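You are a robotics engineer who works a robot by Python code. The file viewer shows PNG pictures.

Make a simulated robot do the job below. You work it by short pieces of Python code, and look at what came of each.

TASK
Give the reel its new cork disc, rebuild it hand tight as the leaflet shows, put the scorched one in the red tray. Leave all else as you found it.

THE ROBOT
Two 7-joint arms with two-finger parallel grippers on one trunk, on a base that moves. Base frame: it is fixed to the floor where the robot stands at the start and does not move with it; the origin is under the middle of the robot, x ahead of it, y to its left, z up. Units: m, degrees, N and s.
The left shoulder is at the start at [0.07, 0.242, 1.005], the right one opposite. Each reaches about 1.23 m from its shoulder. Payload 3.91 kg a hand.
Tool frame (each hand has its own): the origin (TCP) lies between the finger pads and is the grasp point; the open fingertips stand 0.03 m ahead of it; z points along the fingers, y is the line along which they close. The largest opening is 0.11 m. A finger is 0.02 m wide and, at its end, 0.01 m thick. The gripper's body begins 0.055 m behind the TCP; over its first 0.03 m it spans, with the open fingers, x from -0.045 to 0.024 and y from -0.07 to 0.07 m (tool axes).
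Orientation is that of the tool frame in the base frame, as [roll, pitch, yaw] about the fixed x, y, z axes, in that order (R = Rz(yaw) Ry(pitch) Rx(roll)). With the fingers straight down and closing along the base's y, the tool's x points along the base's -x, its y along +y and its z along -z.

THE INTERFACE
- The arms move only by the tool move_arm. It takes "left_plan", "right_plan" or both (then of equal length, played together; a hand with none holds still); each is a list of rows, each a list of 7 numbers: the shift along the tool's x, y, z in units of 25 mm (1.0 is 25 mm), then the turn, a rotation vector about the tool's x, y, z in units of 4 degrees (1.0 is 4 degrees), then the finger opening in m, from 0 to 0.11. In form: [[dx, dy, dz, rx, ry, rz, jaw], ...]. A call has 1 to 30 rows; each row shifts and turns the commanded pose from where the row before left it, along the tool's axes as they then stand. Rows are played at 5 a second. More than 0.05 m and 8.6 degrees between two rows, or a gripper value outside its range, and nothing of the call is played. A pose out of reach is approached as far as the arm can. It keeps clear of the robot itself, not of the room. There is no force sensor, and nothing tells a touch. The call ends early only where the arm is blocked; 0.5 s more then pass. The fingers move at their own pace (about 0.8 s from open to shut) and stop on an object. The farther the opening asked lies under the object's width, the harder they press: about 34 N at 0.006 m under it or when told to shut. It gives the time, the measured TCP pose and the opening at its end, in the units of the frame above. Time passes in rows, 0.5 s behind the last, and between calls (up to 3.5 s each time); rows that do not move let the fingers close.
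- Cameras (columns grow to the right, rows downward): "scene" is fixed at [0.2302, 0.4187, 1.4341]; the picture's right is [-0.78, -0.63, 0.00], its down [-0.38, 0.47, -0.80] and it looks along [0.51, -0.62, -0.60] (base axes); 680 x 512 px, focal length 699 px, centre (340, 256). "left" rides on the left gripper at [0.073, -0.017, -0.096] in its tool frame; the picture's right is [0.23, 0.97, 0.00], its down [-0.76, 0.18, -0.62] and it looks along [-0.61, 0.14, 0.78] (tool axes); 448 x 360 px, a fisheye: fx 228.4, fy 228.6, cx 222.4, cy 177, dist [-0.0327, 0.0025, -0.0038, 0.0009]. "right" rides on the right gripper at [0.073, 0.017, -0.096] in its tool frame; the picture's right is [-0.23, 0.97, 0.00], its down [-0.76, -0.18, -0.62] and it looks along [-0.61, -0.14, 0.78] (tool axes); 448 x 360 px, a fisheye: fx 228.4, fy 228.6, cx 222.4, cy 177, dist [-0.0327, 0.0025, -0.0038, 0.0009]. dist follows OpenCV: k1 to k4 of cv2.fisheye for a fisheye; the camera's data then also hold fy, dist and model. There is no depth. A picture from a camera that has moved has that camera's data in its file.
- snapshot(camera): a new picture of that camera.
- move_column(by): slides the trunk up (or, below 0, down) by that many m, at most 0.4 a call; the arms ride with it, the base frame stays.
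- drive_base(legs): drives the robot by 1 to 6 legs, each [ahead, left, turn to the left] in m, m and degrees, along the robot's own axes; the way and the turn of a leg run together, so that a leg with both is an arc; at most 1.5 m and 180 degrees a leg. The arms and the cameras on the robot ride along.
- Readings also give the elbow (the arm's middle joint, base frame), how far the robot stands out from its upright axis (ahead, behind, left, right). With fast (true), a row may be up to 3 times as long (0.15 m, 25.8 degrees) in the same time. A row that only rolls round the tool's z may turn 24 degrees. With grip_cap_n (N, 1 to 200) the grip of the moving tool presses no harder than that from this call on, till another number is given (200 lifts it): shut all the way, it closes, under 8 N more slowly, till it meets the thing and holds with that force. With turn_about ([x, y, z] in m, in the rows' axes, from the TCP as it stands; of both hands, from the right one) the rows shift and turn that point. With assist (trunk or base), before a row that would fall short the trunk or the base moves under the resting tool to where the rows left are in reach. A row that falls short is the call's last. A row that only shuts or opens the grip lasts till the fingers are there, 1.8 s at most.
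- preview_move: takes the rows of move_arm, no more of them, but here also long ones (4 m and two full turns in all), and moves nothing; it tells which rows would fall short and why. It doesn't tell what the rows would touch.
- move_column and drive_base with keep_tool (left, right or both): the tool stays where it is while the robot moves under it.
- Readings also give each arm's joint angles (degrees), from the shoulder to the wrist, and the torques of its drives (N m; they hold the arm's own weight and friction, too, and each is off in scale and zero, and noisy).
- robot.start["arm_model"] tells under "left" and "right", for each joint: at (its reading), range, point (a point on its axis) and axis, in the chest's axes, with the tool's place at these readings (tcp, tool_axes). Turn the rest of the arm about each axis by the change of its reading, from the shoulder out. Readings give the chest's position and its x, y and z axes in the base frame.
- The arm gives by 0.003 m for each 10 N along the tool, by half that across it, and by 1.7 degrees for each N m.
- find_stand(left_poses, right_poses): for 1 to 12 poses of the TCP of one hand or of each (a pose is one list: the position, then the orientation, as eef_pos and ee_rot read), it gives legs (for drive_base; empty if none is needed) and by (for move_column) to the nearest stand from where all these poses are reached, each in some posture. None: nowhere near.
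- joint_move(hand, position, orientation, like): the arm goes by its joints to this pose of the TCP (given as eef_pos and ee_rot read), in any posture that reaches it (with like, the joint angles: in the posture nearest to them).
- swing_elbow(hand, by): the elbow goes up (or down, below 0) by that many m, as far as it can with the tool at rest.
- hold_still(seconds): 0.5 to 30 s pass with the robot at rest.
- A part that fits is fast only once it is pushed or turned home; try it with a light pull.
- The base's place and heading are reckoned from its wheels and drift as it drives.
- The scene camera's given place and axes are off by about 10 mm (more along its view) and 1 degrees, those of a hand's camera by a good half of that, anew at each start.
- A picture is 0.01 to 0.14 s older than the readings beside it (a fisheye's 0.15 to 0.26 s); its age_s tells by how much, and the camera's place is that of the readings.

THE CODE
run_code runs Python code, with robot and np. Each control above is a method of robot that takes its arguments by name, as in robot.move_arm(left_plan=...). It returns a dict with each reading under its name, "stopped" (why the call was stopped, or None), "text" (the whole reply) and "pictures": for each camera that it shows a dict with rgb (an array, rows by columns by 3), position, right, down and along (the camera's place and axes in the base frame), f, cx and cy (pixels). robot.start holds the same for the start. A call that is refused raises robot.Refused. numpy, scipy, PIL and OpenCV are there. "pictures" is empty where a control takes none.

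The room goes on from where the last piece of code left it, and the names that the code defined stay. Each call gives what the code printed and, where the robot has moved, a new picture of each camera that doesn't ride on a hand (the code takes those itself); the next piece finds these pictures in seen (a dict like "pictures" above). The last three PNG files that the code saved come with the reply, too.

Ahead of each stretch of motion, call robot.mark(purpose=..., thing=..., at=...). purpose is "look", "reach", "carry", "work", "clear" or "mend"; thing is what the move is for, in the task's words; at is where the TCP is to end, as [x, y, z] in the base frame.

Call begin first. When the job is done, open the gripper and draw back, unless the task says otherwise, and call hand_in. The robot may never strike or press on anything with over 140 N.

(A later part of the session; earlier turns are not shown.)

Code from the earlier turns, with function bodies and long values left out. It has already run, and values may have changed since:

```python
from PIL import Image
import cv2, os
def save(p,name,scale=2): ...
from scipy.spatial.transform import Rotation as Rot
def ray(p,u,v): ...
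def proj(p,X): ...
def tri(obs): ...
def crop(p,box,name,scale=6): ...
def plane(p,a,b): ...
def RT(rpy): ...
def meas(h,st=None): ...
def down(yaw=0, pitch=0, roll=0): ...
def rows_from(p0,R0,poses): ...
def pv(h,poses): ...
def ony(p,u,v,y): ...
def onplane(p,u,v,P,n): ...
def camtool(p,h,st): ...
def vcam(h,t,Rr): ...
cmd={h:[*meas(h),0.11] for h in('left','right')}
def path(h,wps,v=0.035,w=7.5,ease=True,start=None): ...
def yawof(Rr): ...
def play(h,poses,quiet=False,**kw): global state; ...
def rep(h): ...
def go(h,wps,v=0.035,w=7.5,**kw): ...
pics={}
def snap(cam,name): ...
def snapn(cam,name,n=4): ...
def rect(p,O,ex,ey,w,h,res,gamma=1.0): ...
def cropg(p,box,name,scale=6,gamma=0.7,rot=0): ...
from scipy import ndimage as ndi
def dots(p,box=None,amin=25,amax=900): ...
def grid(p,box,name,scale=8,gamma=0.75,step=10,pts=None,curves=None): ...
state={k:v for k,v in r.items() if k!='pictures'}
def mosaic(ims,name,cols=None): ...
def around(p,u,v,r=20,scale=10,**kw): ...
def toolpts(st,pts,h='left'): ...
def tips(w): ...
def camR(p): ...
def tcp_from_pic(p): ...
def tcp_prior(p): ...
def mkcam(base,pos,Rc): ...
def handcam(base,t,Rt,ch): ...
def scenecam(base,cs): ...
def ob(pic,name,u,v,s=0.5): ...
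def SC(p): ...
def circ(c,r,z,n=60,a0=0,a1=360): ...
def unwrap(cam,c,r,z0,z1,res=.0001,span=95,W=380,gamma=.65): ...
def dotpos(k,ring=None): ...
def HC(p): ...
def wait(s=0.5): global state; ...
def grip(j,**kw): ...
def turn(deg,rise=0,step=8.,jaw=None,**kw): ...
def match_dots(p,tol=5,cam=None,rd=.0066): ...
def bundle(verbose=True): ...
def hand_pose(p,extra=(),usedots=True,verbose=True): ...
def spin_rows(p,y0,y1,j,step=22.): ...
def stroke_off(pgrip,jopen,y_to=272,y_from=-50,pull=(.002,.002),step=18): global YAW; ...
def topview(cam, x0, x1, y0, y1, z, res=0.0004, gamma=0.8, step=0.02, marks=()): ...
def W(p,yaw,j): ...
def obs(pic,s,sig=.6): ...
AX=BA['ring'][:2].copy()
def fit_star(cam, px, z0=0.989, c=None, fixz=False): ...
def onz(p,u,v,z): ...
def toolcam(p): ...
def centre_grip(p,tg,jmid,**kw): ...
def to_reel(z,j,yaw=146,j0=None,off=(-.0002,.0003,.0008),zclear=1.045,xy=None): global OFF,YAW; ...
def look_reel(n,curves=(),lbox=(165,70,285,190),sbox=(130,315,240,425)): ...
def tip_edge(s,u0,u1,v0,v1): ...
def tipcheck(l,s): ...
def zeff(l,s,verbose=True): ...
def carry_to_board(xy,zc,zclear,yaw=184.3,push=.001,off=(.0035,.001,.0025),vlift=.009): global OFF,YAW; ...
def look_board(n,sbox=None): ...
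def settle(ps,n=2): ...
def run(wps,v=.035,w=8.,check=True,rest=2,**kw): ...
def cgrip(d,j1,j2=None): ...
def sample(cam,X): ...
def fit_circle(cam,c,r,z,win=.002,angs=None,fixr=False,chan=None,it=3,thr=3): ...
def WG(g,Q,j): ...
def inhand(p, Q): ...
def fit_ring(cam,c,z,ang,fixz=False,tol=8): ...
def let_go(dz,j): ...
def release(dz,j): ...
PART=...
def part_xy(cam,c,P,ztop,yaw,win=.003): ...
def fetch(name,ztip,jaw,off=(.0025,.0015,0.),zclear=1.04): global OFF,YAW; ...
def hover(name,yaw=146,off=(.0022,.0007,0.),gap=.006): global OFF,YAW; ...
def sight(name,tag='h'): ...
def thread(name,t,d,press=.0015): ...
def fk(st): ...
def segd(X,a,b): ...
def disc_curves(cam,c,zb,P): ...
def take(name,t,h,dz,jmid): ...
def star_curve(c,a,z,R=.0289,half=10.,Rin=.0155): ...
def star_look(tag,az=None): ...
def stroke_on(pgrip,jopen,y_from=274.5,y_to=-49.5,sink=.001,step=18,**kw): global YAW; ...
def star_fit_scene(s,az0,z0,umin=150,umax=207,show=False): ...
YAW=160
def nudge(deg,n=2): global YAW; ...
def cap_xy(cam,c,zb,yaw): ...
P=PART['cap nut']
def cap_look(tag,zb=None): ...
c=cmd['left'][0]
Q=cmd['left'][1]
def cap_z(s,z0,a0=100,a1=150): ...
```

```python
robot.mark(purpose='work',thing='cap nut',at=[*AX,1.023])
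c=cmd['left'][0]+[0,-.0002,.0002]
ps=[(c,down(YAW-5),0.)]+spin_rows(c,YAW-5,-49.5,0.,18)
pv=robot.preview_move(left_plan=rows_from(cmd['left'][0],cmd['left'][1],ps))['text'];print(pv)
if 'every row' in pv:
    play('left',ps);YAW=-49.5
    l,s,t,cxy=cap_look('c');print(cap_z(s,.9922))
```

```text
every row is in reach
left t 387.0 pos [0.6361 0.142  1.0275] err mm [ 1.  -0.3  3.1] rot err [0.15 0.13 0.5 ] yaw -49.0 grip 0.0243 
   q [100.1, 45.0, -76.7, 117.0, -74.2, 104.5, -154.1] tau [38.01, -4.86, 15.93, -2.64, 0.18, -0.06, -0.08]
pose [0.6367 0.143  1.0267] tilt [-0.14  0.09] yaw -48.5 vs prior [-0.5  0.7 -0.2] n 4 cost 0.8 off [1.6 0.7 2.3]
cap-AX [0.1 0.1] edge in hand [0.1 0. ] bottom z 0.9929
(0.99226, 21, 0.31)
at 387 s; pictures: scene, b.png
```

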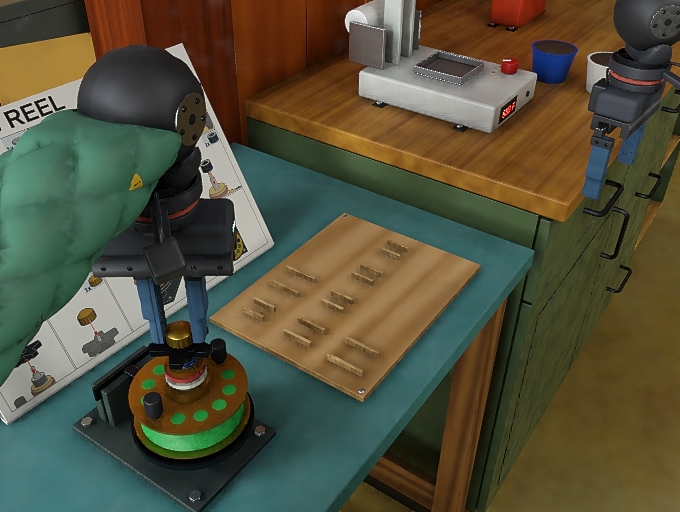

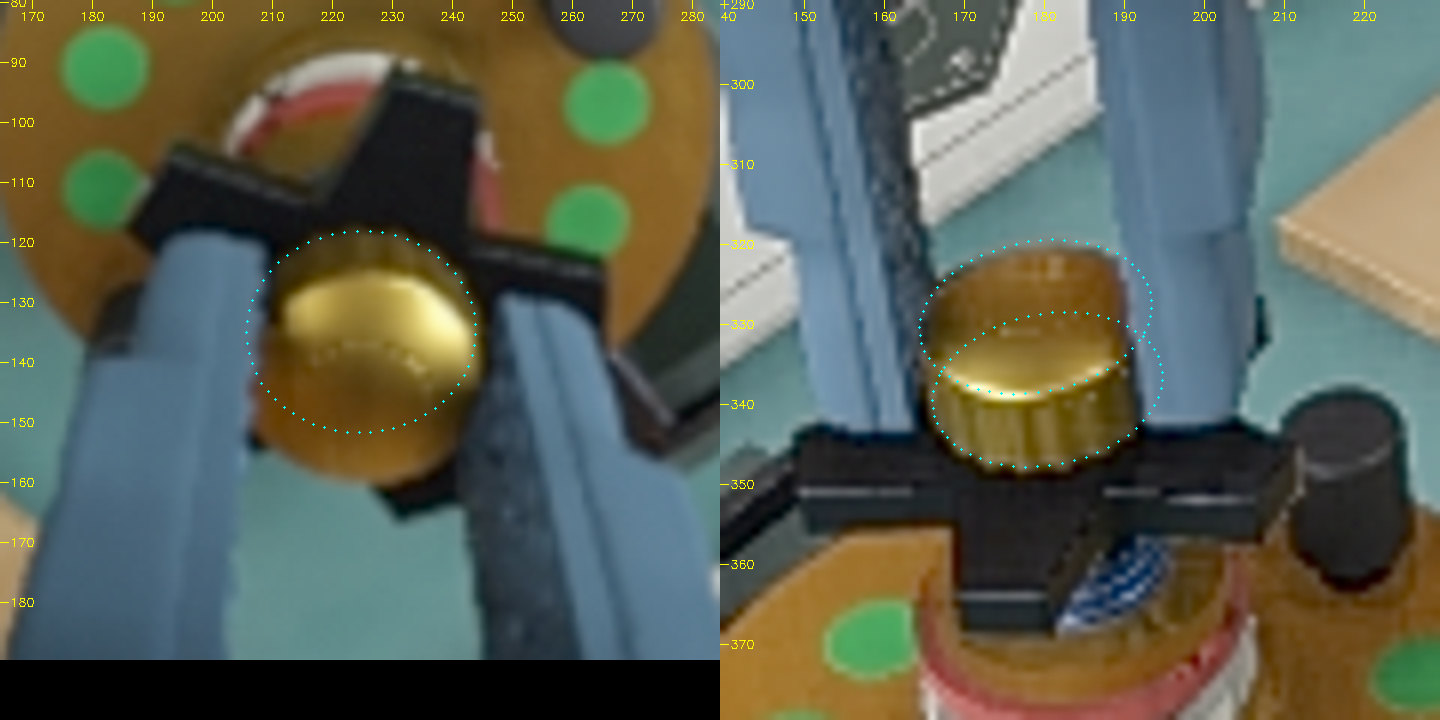

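```python
for k,zg in enumerate((1.0247,1.0238,1.0229)):
    stroke_on(np.array([.6351,.1421,zg]),.036,sink=.0007)
    s=snapn('scene','scpd%d'%k,3);ze=.99226-.0009*(k+1);f=cap_z(s,ze);print('cap',f,'expected',round(ze,5))
    if abs(f[0]-ze)>.0005 or abs(state['left_joint torques'][-1])>.22 or state['stopped']: break
l,s,t,cxy=cap_look('e')
```

```text
left t 391.5 pos [0.6373 0.1425 1.0244] err mm [ 2.2  0.4 -0.3] rot err [-0.1  -0.01  0.4 ] yaw -85.1 grip 0.0238 
   q [125.9, 44.3, -108.2, 117.2, -64.4, 85.6, 162.8] tau [37.57, -10.19, 16.99, -6.53, -0.01, 0.17, -0.12]
left t 395.9 pos [0.6366 0.1415 1.0241] err mm [ 1.5 -0.6  0.1] rot err [0.36 0.04 0.5 ] yaw -49.0 grip 0.0237 
   q [99.3, 45.0, -76.5, 117.4, -74.9, 104.5, -154.0] tau [42.4, -5.07, 19.21, -3.52, -0.02, -0.39, -0.13]
cap (0.99139, 21, 0.34) expected 0.99136
left t 400.5 pos [0.6362 0.1416 1.0238] err mm [ 1.1 -0.5  0. ] rot err [-0.2  -0.02  0.6 ] yaw -84.9 grip 0.0243 
   q [125.8, 44.3, -108.2, 117.3, -64.4, 85.5, 163.0] tau [36.96, -11.09, 17.54, -7.03, 0.16, 0.01, -0.1]
left t 404.9 pos [0.6366 0.1435 1.0235] err mm [1.5 1.4 0.4] rot err [-0.07  0.08  0.4 ] yaw -49.1 grip 0.0237 
   q [99.5, 45.0, -76.5, 117.3, -74.6, 104.5, -154.2] tau [42.06, -4.19, 19.93, -3.81, -0.02, -0.14, 0.02]
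cap (0.99058, 21, 0.26) expected 0.99046
left t 409.7 pos [0.6364 0.1413 1.0241] err mm [ 1.3 -0.8  1.2] rot err [0.19 0.12 0.5 ] yaw -85.0 grip 0.0245 
   q [125.6, 44.2, -108.1, 117.2, -64.5, 85.8, 163.0] tau [37.06, -10.65, 17.31, -6.36, 0.05, -0.02, -0.07]
left t 414.2 pos [0.6365 0.1421 1.0241] err mm [1.4 0.  1.9] rot err [-0.08 -0.07  0.2 ] yaw -49.3 grip 0.0245 
   q [99.2, 45.1, -76.5, 117.4, -74.9, 104.3, -154.2] tau [41.84, -4.46, 19.55, -3.64, -0.09, -0.23, -0.09]
cap (0.98958, 20, 0.26) expected 0.98956
pose [0.637  0.1425 1.0225] tilt [ 0.04 -0.01] yaw -48.3 vs prior [ 0.3  0.5 -0.4] n 4 cost 1.1 off [1.9 0.4 0.3]
cap-AX [ 0.5 -0.4] edge in hand [0.2 0.4] bottom z 0.9887
at 414 s; pictures: scene, b.png
```

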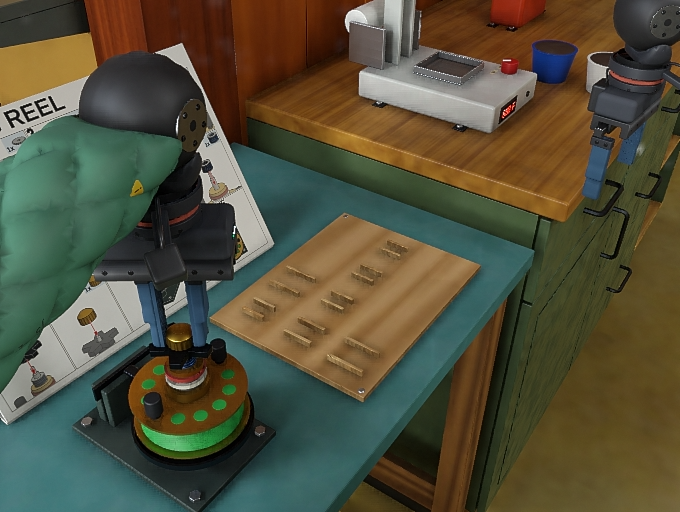

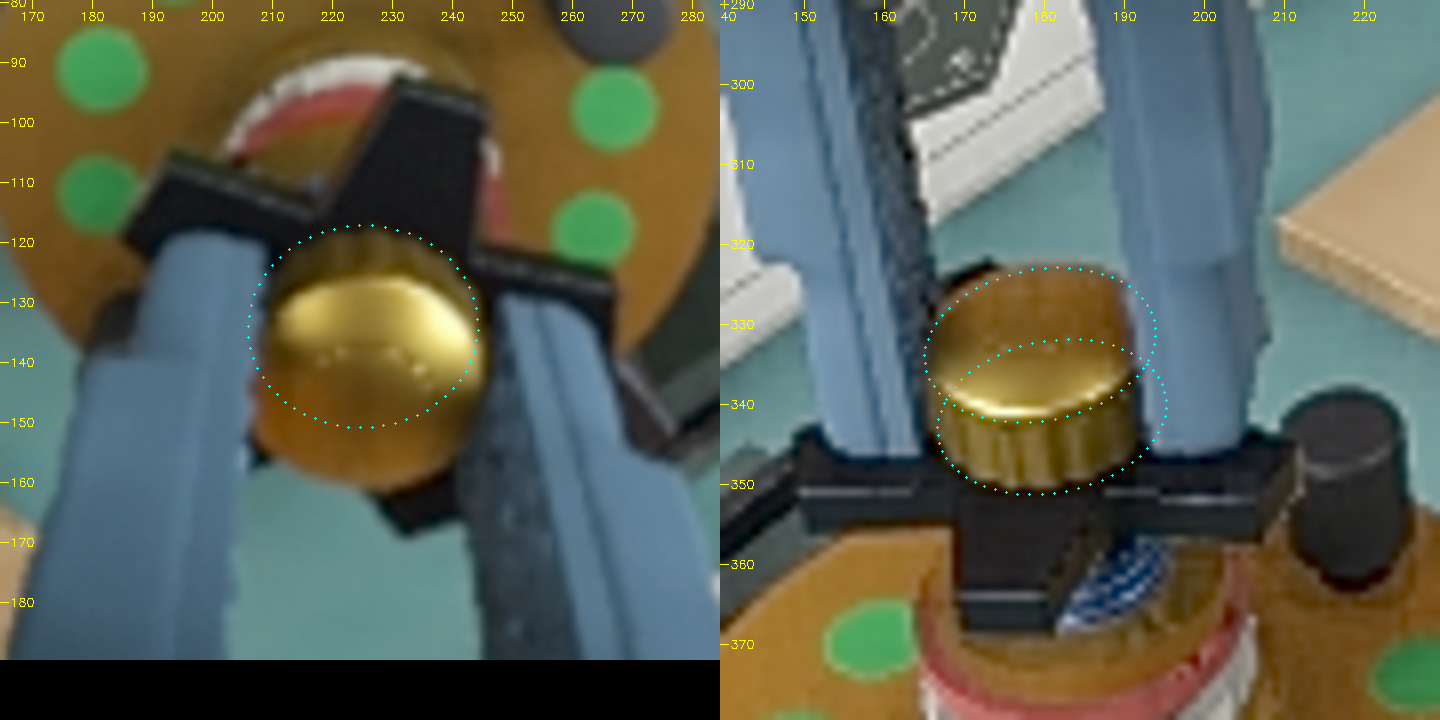

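```python
stroke_on(np.array([.6351,.1421,1.0225]),.036,y_from=140,y_to=26,sink=.0004,step=14)
def knurl(tag):
    l=snapn('left','lk'+tag,4);s=snapn('scene','sk'+tag,4);t,Rt=hand_pose(l,verbose=False);ic=inhand(l,down(0))
    zb=.9892-t[2];a=np.radians(180+np.linspace(-50,50,201));out=[]
    g=l['f32'][...,:2].mean(-1)
    prof=np.mean([ndi.map_coordinates(g,proj(ic,np.c_[r*np.cos(a),r*np.sin(a),np.full(len(a),zb+z)]).T[::-1],order=3) for r,z in[(.0127,0),(.0127,.0007),(.0127,-.0007)]],0)
    sc=SC(s);b=np.radians(146+np.linspace(-55,55,221));g=s['f32'][...,:2].mean(-1)
    prs=np.mean([ndi.map_coordinates(g,proj(sc,np.c_[AX[0]+.0125*np.cos(b),AX[1]+.0125*np.sin(b),np.full(len(b),.9892+z)]).T[::-1],order=3) for z in np.linspace(.002,.008,7)],0)
    return l,s,prof,prs
KN=[(YAW,)+knurl('0')];print(cap_z(KN[-1][2],.9893,125,185),cap_z(pics['s1'],.9893,125,185))
mosaic([grid(KN[-1][1],(195,105,255,170),None,10,.6),grid(KN[-1][2],(150,305,210,365),None,10,.6)],'b.png')
```

```text
left t 417.7 pos [0.636  0.1425 1.0239] err mm [0.9 0.4 1.4] rot err [ 0.08 -0.06  0.8 ] yaw 140.8 grip 0.0248 
   q [112.9, 46.0, -92.9, 117.5, -70.0, 94.5, 32.7] tau [39.61, -9.91, 18.48, -2.72, 0.94, -0.25, -0.13]
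left t 420.1 pos [0.636  0.1425 1.0236] err mm [0.9 0.4 1.5] rot err [ 0.13 -0.05  0.5 ] yaw 26.5 grip 0.0248 
   q [104.4, 45.7, -82.5, 117.4, -73.0, 100.8, -79.6] tau [40.95, -8.24, 19.85, -2.77, 0.52, -0.46, 0.03]
numpy/_core/fromnumeric.py:3860: RuntimeWarning: Mean of empty slice.
  return _methods._mean(a, axis=axis, dtype=dtype,
numpy/_core/_methods.py:144: RuntimeWarning: invalid value encountered in scalar divide
  ret = ret.dtype.type(ret / rcount)
numpy/_core/_methods.py:222: RuntimeWarning: Degrees of freedom <= 0 for slice
  ret = _var(a, axis=axis, dtype=dtype, out=out, ddof=ddof,
numpy/_core/_methods.py:180: RuntimeWarning: invalid value encountered in divide
  arrmean = um.true_divide(arrmean, div, out=arrmean,
numpy/_core/_methods.py:214: RuntimeWarning: invalid value encountered in scalar divide
  ret = ret.dtype.type(ret / rcount)
(nan, 0, nan) (0.9894, 15, 0.18)
at 420 s; pictures: scene, b.png
```

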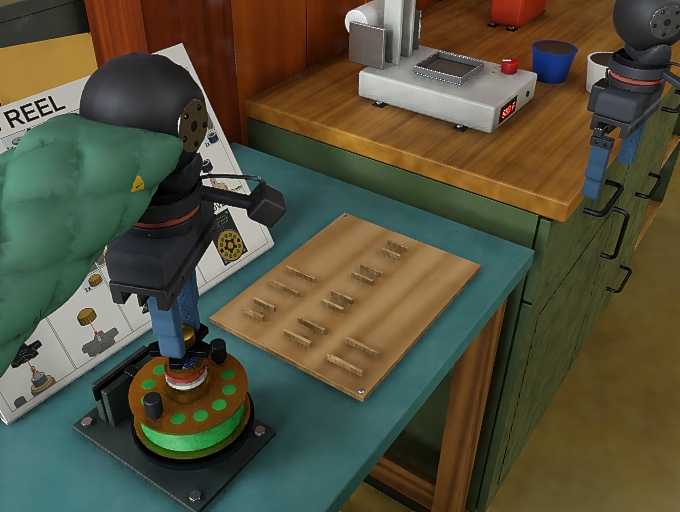

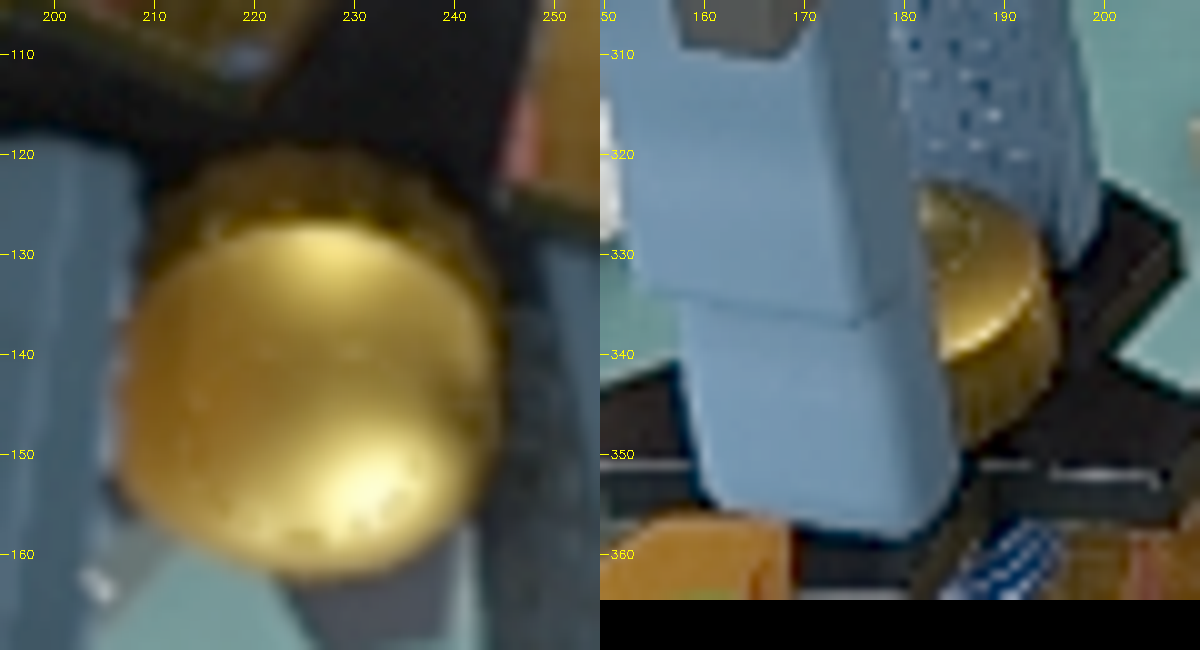

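```python
for d in (18,12,8):
    lag,tq=nudge(d);KN.append((YAW,)+knurl(str(len(KN))))
    if tq<-.5: break
def knurl_plot():
    H=150;im=np.full((H*len(KN),1500,3),255,np.uint8)
    for k,(y,l,s,a,b) in enumerate(KN):
        for v,x0,sc in((a,0,3.5),(b,760,3.2)):
            w=v-ndi.gaussian_filter1d(v,14);P=np.c_[x0+np.arange(len(w))*sc,k*H+H/2-np.clip(w*9,-70,70)].astype(np.int32);cv2.polylines(im,[P],False,(200,0,0),1)
        cv2.putText(im,str(y),(5,k*H+20),0,.6,(0,0,0),1)
    for x in range(0,701,70):cv2.line(im,(x,0),(x,im.shape[0]),(190,190,190),1)
    for x in range(760,1465,64):cv2.line(im,(x,0),(x,im.shape[0]),(190,190,190),1)
    Image.fromarray(im).save('a.png')
    mosaic([grid(k[1],(200,110,250,168),None,7,.55) for k in KN[-5:]]+[grid(k[2],(155,310,205,368),None,7,.6) for k in KN[-5:]],'b.png',len(KN[-5:]))
knurl_plot()
```

```text
yaw 8 lag 0.8 tau7 -0.17 tau1 41.15 grip 0.0248 z err 1.5
yaw -4 lag 0.9 tau7 -0.23 tau1 41.59 grip 0.0248 z err -0.3
yaw -12 lag 1.1 tau7 -0.13 tau1 41.35 grip 0.0245 z err -0.1
at 423 s; pictures: scene, a.png, b.png
```

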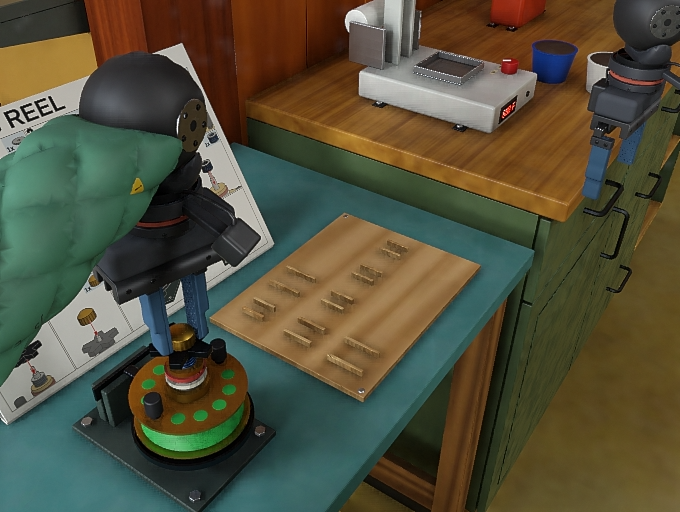

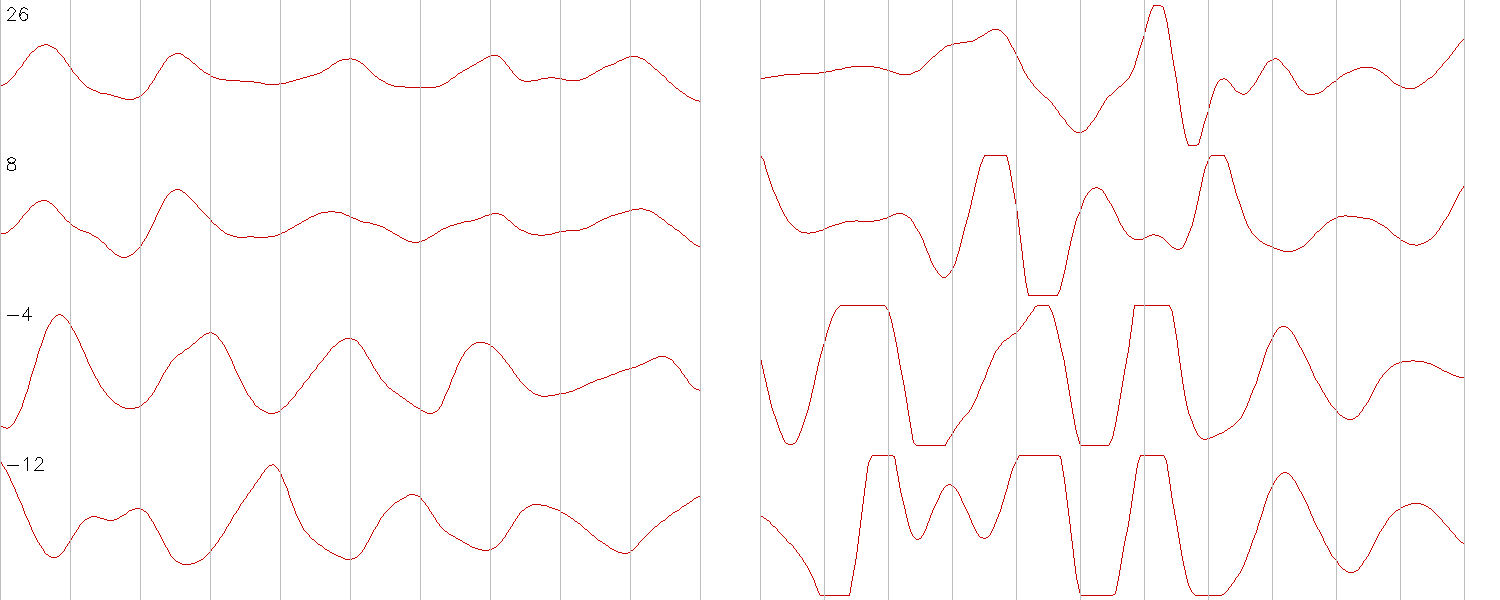

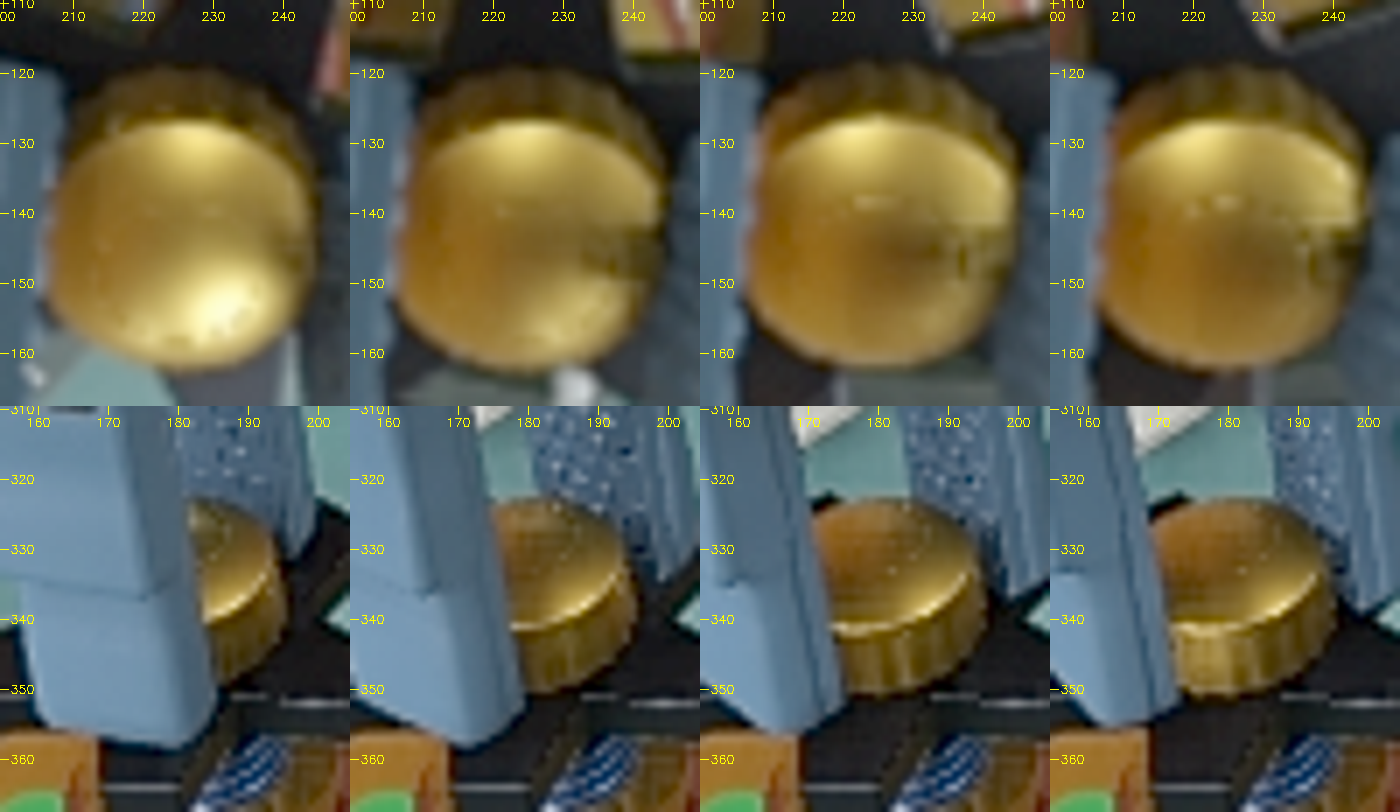

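```python
c=cmd['left'][0].copy()
play('left',[(c+[0,0,.002],down(YAW),0.),(c+[0,0,.0035],down(YAW),0.)])
s=snapn('scene','spull',4);print('cap',cap_z(s,.9893,150,185),'original',cap_z(pics['s1'],.9893,150,185),'before pull',cap_z(KN[-1][2],.9893,150,185))
```

```text
left t 423.3 pos [0.6362 0.1436 1.022 ] err mm [ 1.1  1.5 -3.6] rot err [-0.   0.   0.7] yaw -11.3 grip 0.0244 
   q [101.5, 45.5, -78.9, 117.5, -74.0, 102.8, -116.8] tau [46.06, -4.89, 23.45, -5.38, -0.05, -0.4, -0.15]
cap (0.98934, 6, 0.25) original (0.9895, 5, 0.2) before pull (0.98935, 6, 0.26)
at 423 s; pictures: scene
```

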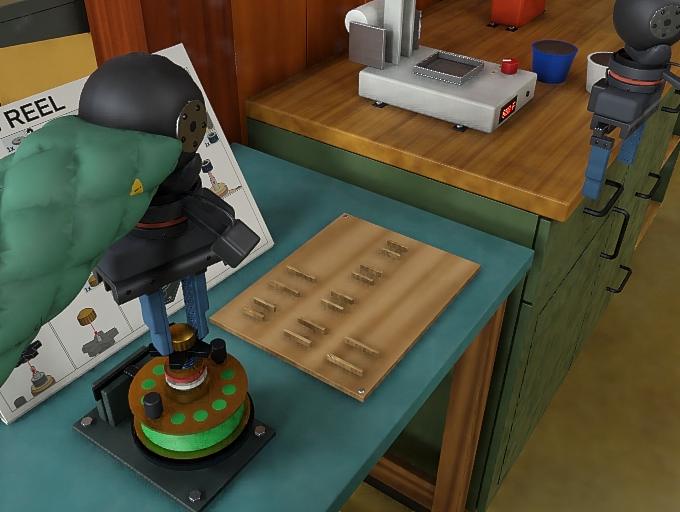

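```python
end=np.array([.52,.40,1.08])
robot.mark(purpose='clear',thing='cap nut',at=list(end))
let_go(-.003,.05)
c=cmd['left'][0].copy()
run([(np.r_[c[:2],1.055],down(YAW),.06),(np.r_[c[:2]*.85+end[:2]*.15,1.08],down(YAW),.075),(end,down(YAW),.11)],v=[.015,.03,.04],rest=1)
l=snapn('left','lend',3);s=snapn('scene','send',4)
print('star',star_fit_scene(s,-160.25,.9888),'cap',cap_z(s,.9892),'orig',cap_z(pics['s1'],.9892))
cropg(l,(0,0,448,360),'a.png',3,.8)
mosaic([grid(pics['s1'],(65,305,285,512),None,4,.65),grid(s,(65,305,285,512),None,4,.65)],'b.png')
print(state['text'])
```

```text
left t 427.7 pos [0.5162 0.3981 1.0796] err mm [-3.8 -1.9 -0.4] rot err [-0.16 -0.27  0.5 ] yaw -11.5 grip 0.1101 
   q [110.0, 75.7, -77.5, 126.2, -66.2, 111.7, -135.8] tau [22.89, -13.73, 15.9, -3.85, 0.46, -0.05, -0.05]
star (np.float64(0.98888), np.float64(-160.29), 25, 0.31) cap (0.98937, 21, 0.23) orig (0.9892, 20, 0.27)
t: 427.7
left_eef_pos: [0.5162, 0.3981, 1.0796]
left_ee_rot: [-179.9, 0.3, 168.5]
left_grip_width: 0.1101
left_joint angles: [110.0, 75.7, -77.5, 126.2, -66.2, 111.7, -135.8]
left_joint torques: [22.89, -13.73, 15.9, -3.85, 0.46, -0.05, -0.05]
left_elbow: [0.2249, 0.7587, 1.0716]
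right_eef_pos: [0.4633, -0.4412, 0.9969]
right_ee_rot: [-180.0, -0.2, -180.0]
right_grip_width: 0.11
right_joint angles: [12.9, 116.9, -1.0, 134.2, 117.7, -80.7, 38.7]
right_joint torques: [15.39, 41.89, 10.1, -3.88, 0.04, -0.24, 0.02]
right_elbow: [0.054, -0.7244, 1.2527]
left joints allow a turn about the tool's z of: [30.0, -310.0]
trunk travel left (down, up): [-0.452, 0.488]
robot x, y, heading: [0.0018, -0.0005, -0.3]
stands out: [0.581, 0.27, 0.844, 0.825]
chest position: [0.0042, -0.0005, 1.0058]
chest axes: [[1.0, 0.0001, -0.005], [-0.0001, 1.0, 0.0], [0.005, 0.0, 1.0]]
at 428 s; pictures: scene, a.png, b.png
```

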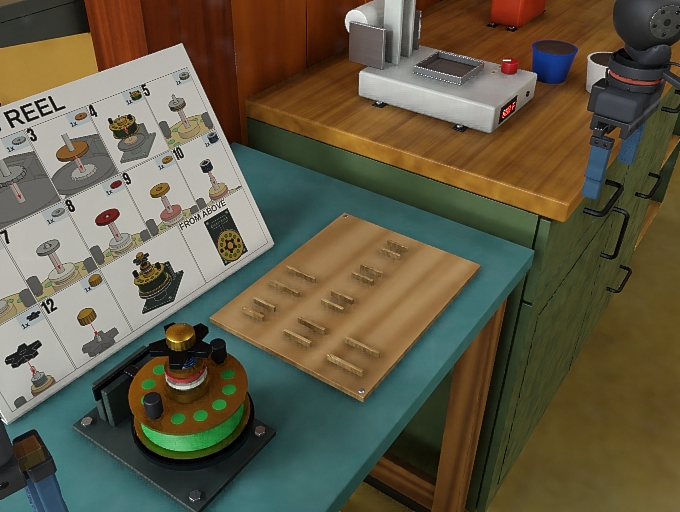

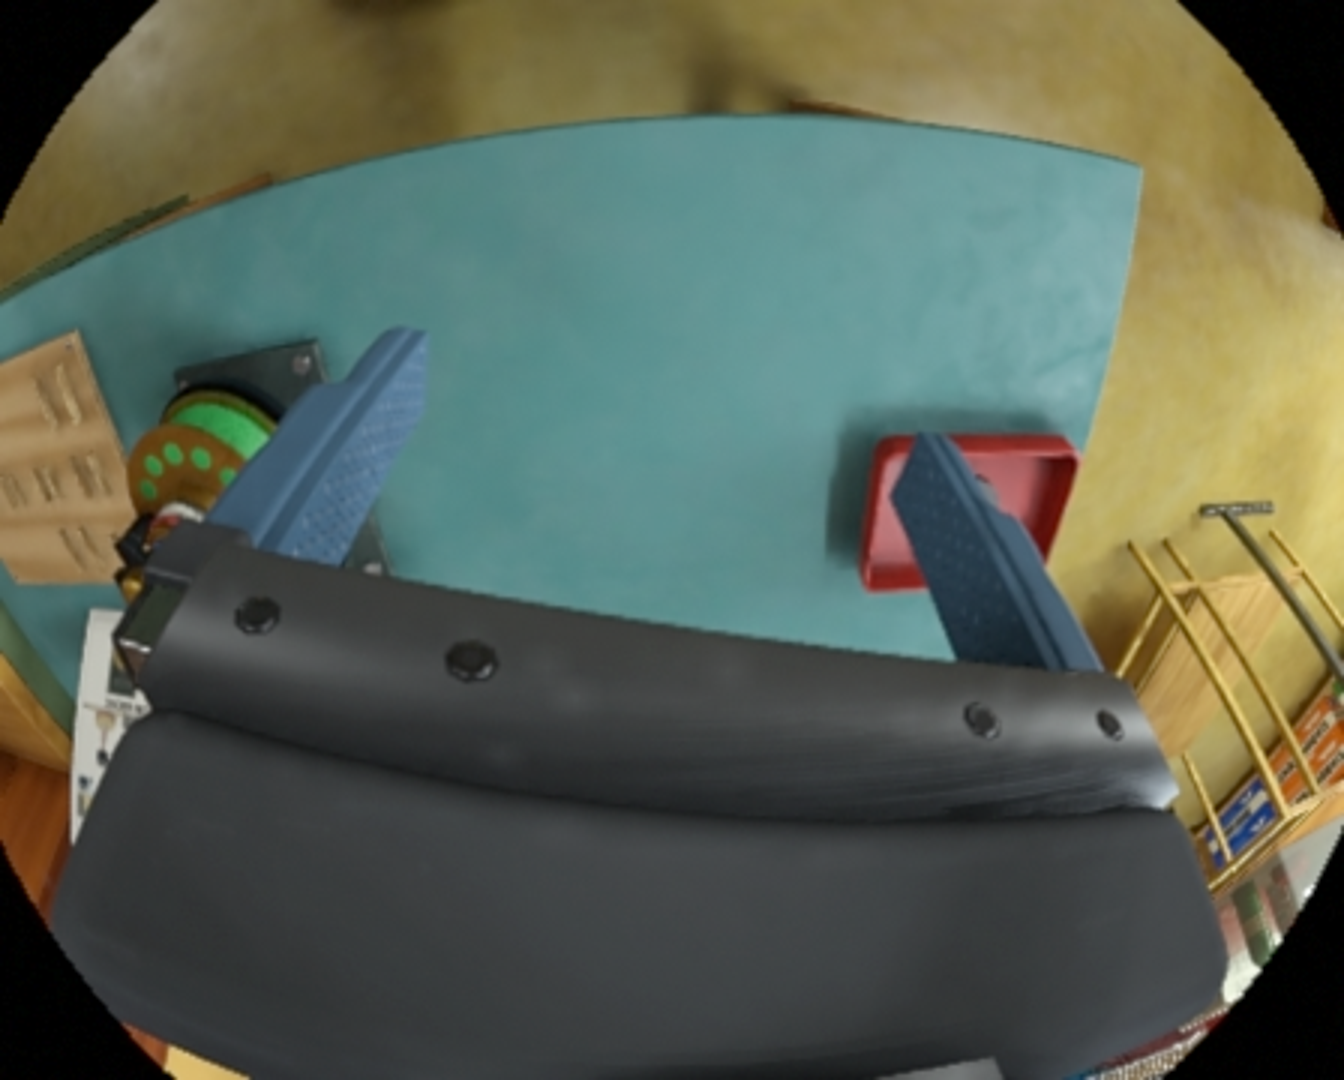

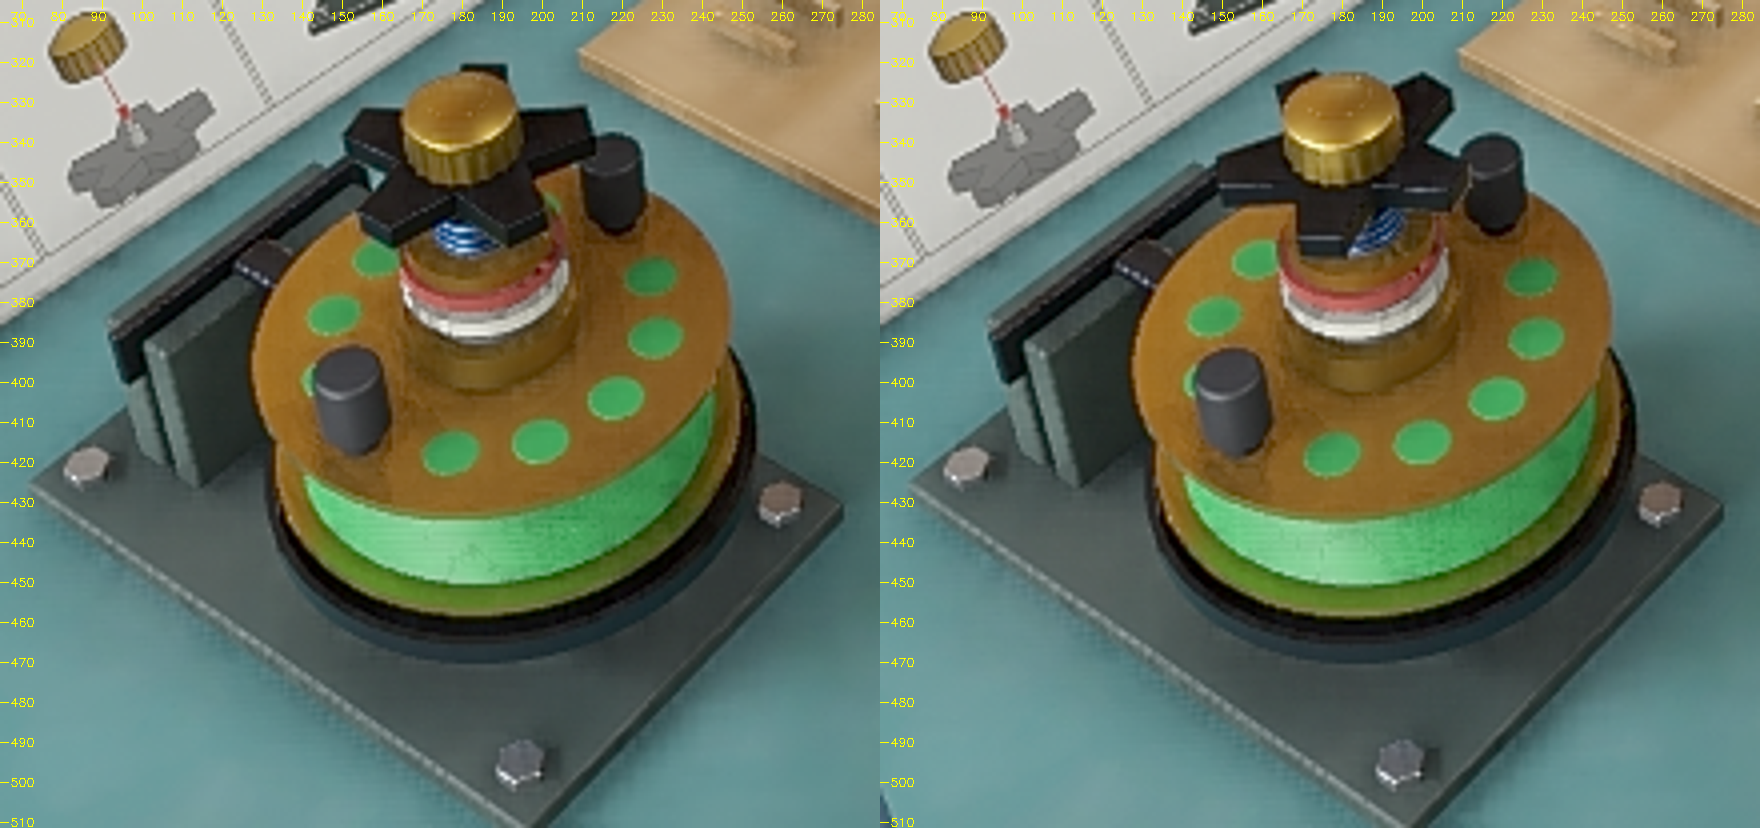

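```python
s0=robot.start['pictures']['scene']['rgb'].astype(float);s1=pics['send']['f32']
d=np.abs(ndi.gaussian_filter(s0,(1,1,0))-ndi.gaussian_filter(s1,(1,1,0))).max(-1)
mosaic([s0.astype(np.uint8),np.dstack([np.clip(d*4,0,255)]*3).astype(np.uint8)],'a.png')
print([(k,pics[k]['st']['t'],pics[k]['st']['left_eef_pos']) for k in pics if k.startswith('l6') and 'st' in pics[k]])
ks=[k for k in pics if k.startswith('l') and 'st' in pics[k] and pics[k]['st']['left_eef_pos'][1]>.5]
mosaic([grid(pics['lend'],(270,125,380,215),None,7,.6),cv2.resize(pics[ks[-1]]['rgb'],None,fx=1.75,fy=1.75)],'b.png');print(ks)
```

```text
[('l6', 9.3, [0.6365, 0.1421, 1.0231]), ('l60', 199.2, [0.6263, 0.1412, 1.041]), ('l61', 203.3, [0.6801, 0.5886, 0.9302]), ('l62', 205.0, [0.6829, 0.5925, 0.8758]), ('l63', 205.9, [0.6828, 0.5923, 0.8755]), ('l64', 210.3, [0.6671, 0.0995, 1.0594]), ('l65', 213.1, [0.6716, -0.1862, 0.9004]), ('l66', 215.1, [0.6672, -0.1886, 0.8846]), ('l67', 216.1, [0.6672, -0.1886, 0.8846]), ('l68', 220.0, [0.6239, 0.1427, 1.0344]), ('l69', 222.1, [0.623, 0.1412, 0.9975])]
['l61', 'l62', 'l63']
at 428 s; pictures: a.png, b.png
```

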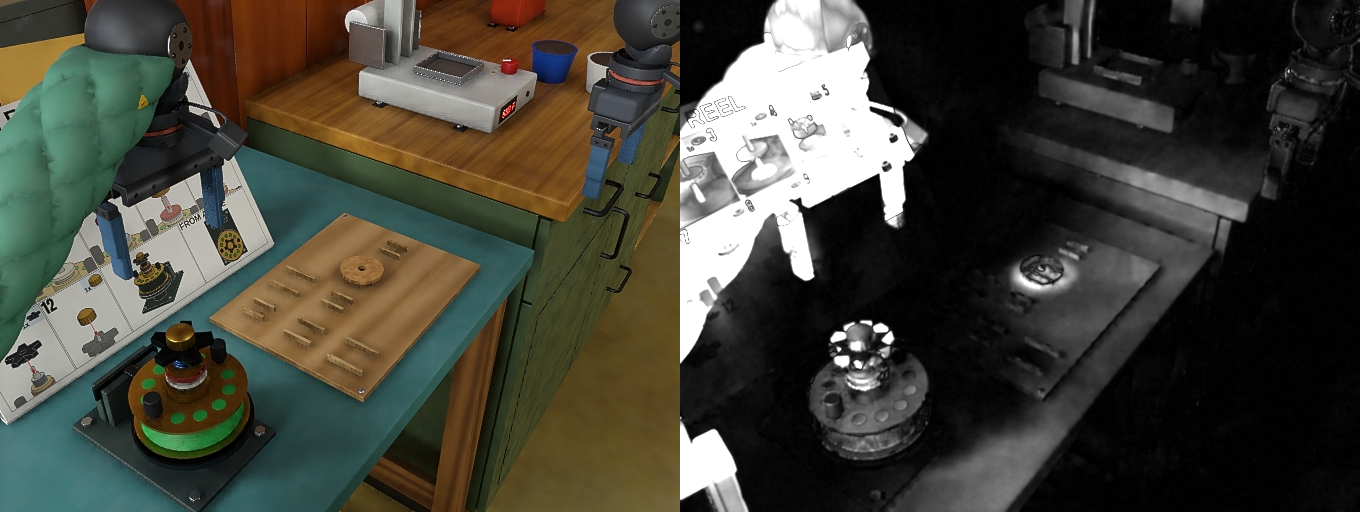

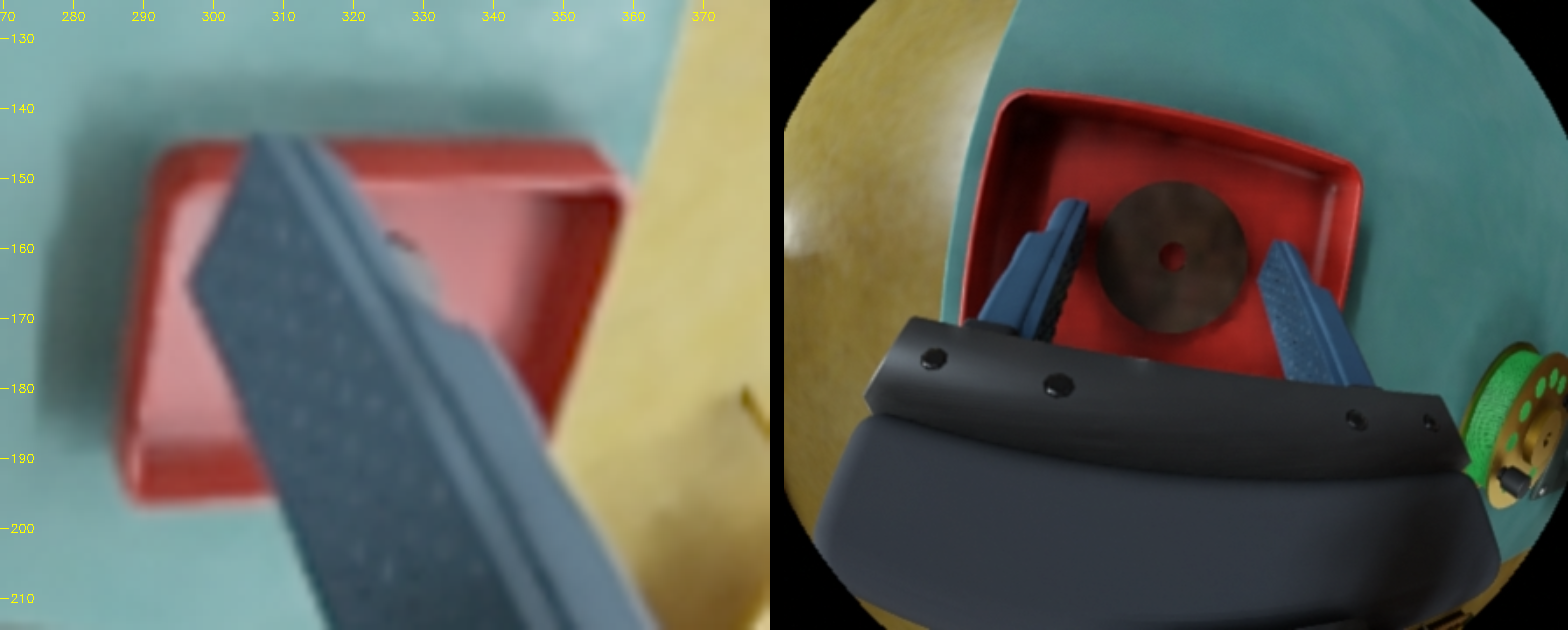

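Request:
hand_in()

```text
Handed in.
```

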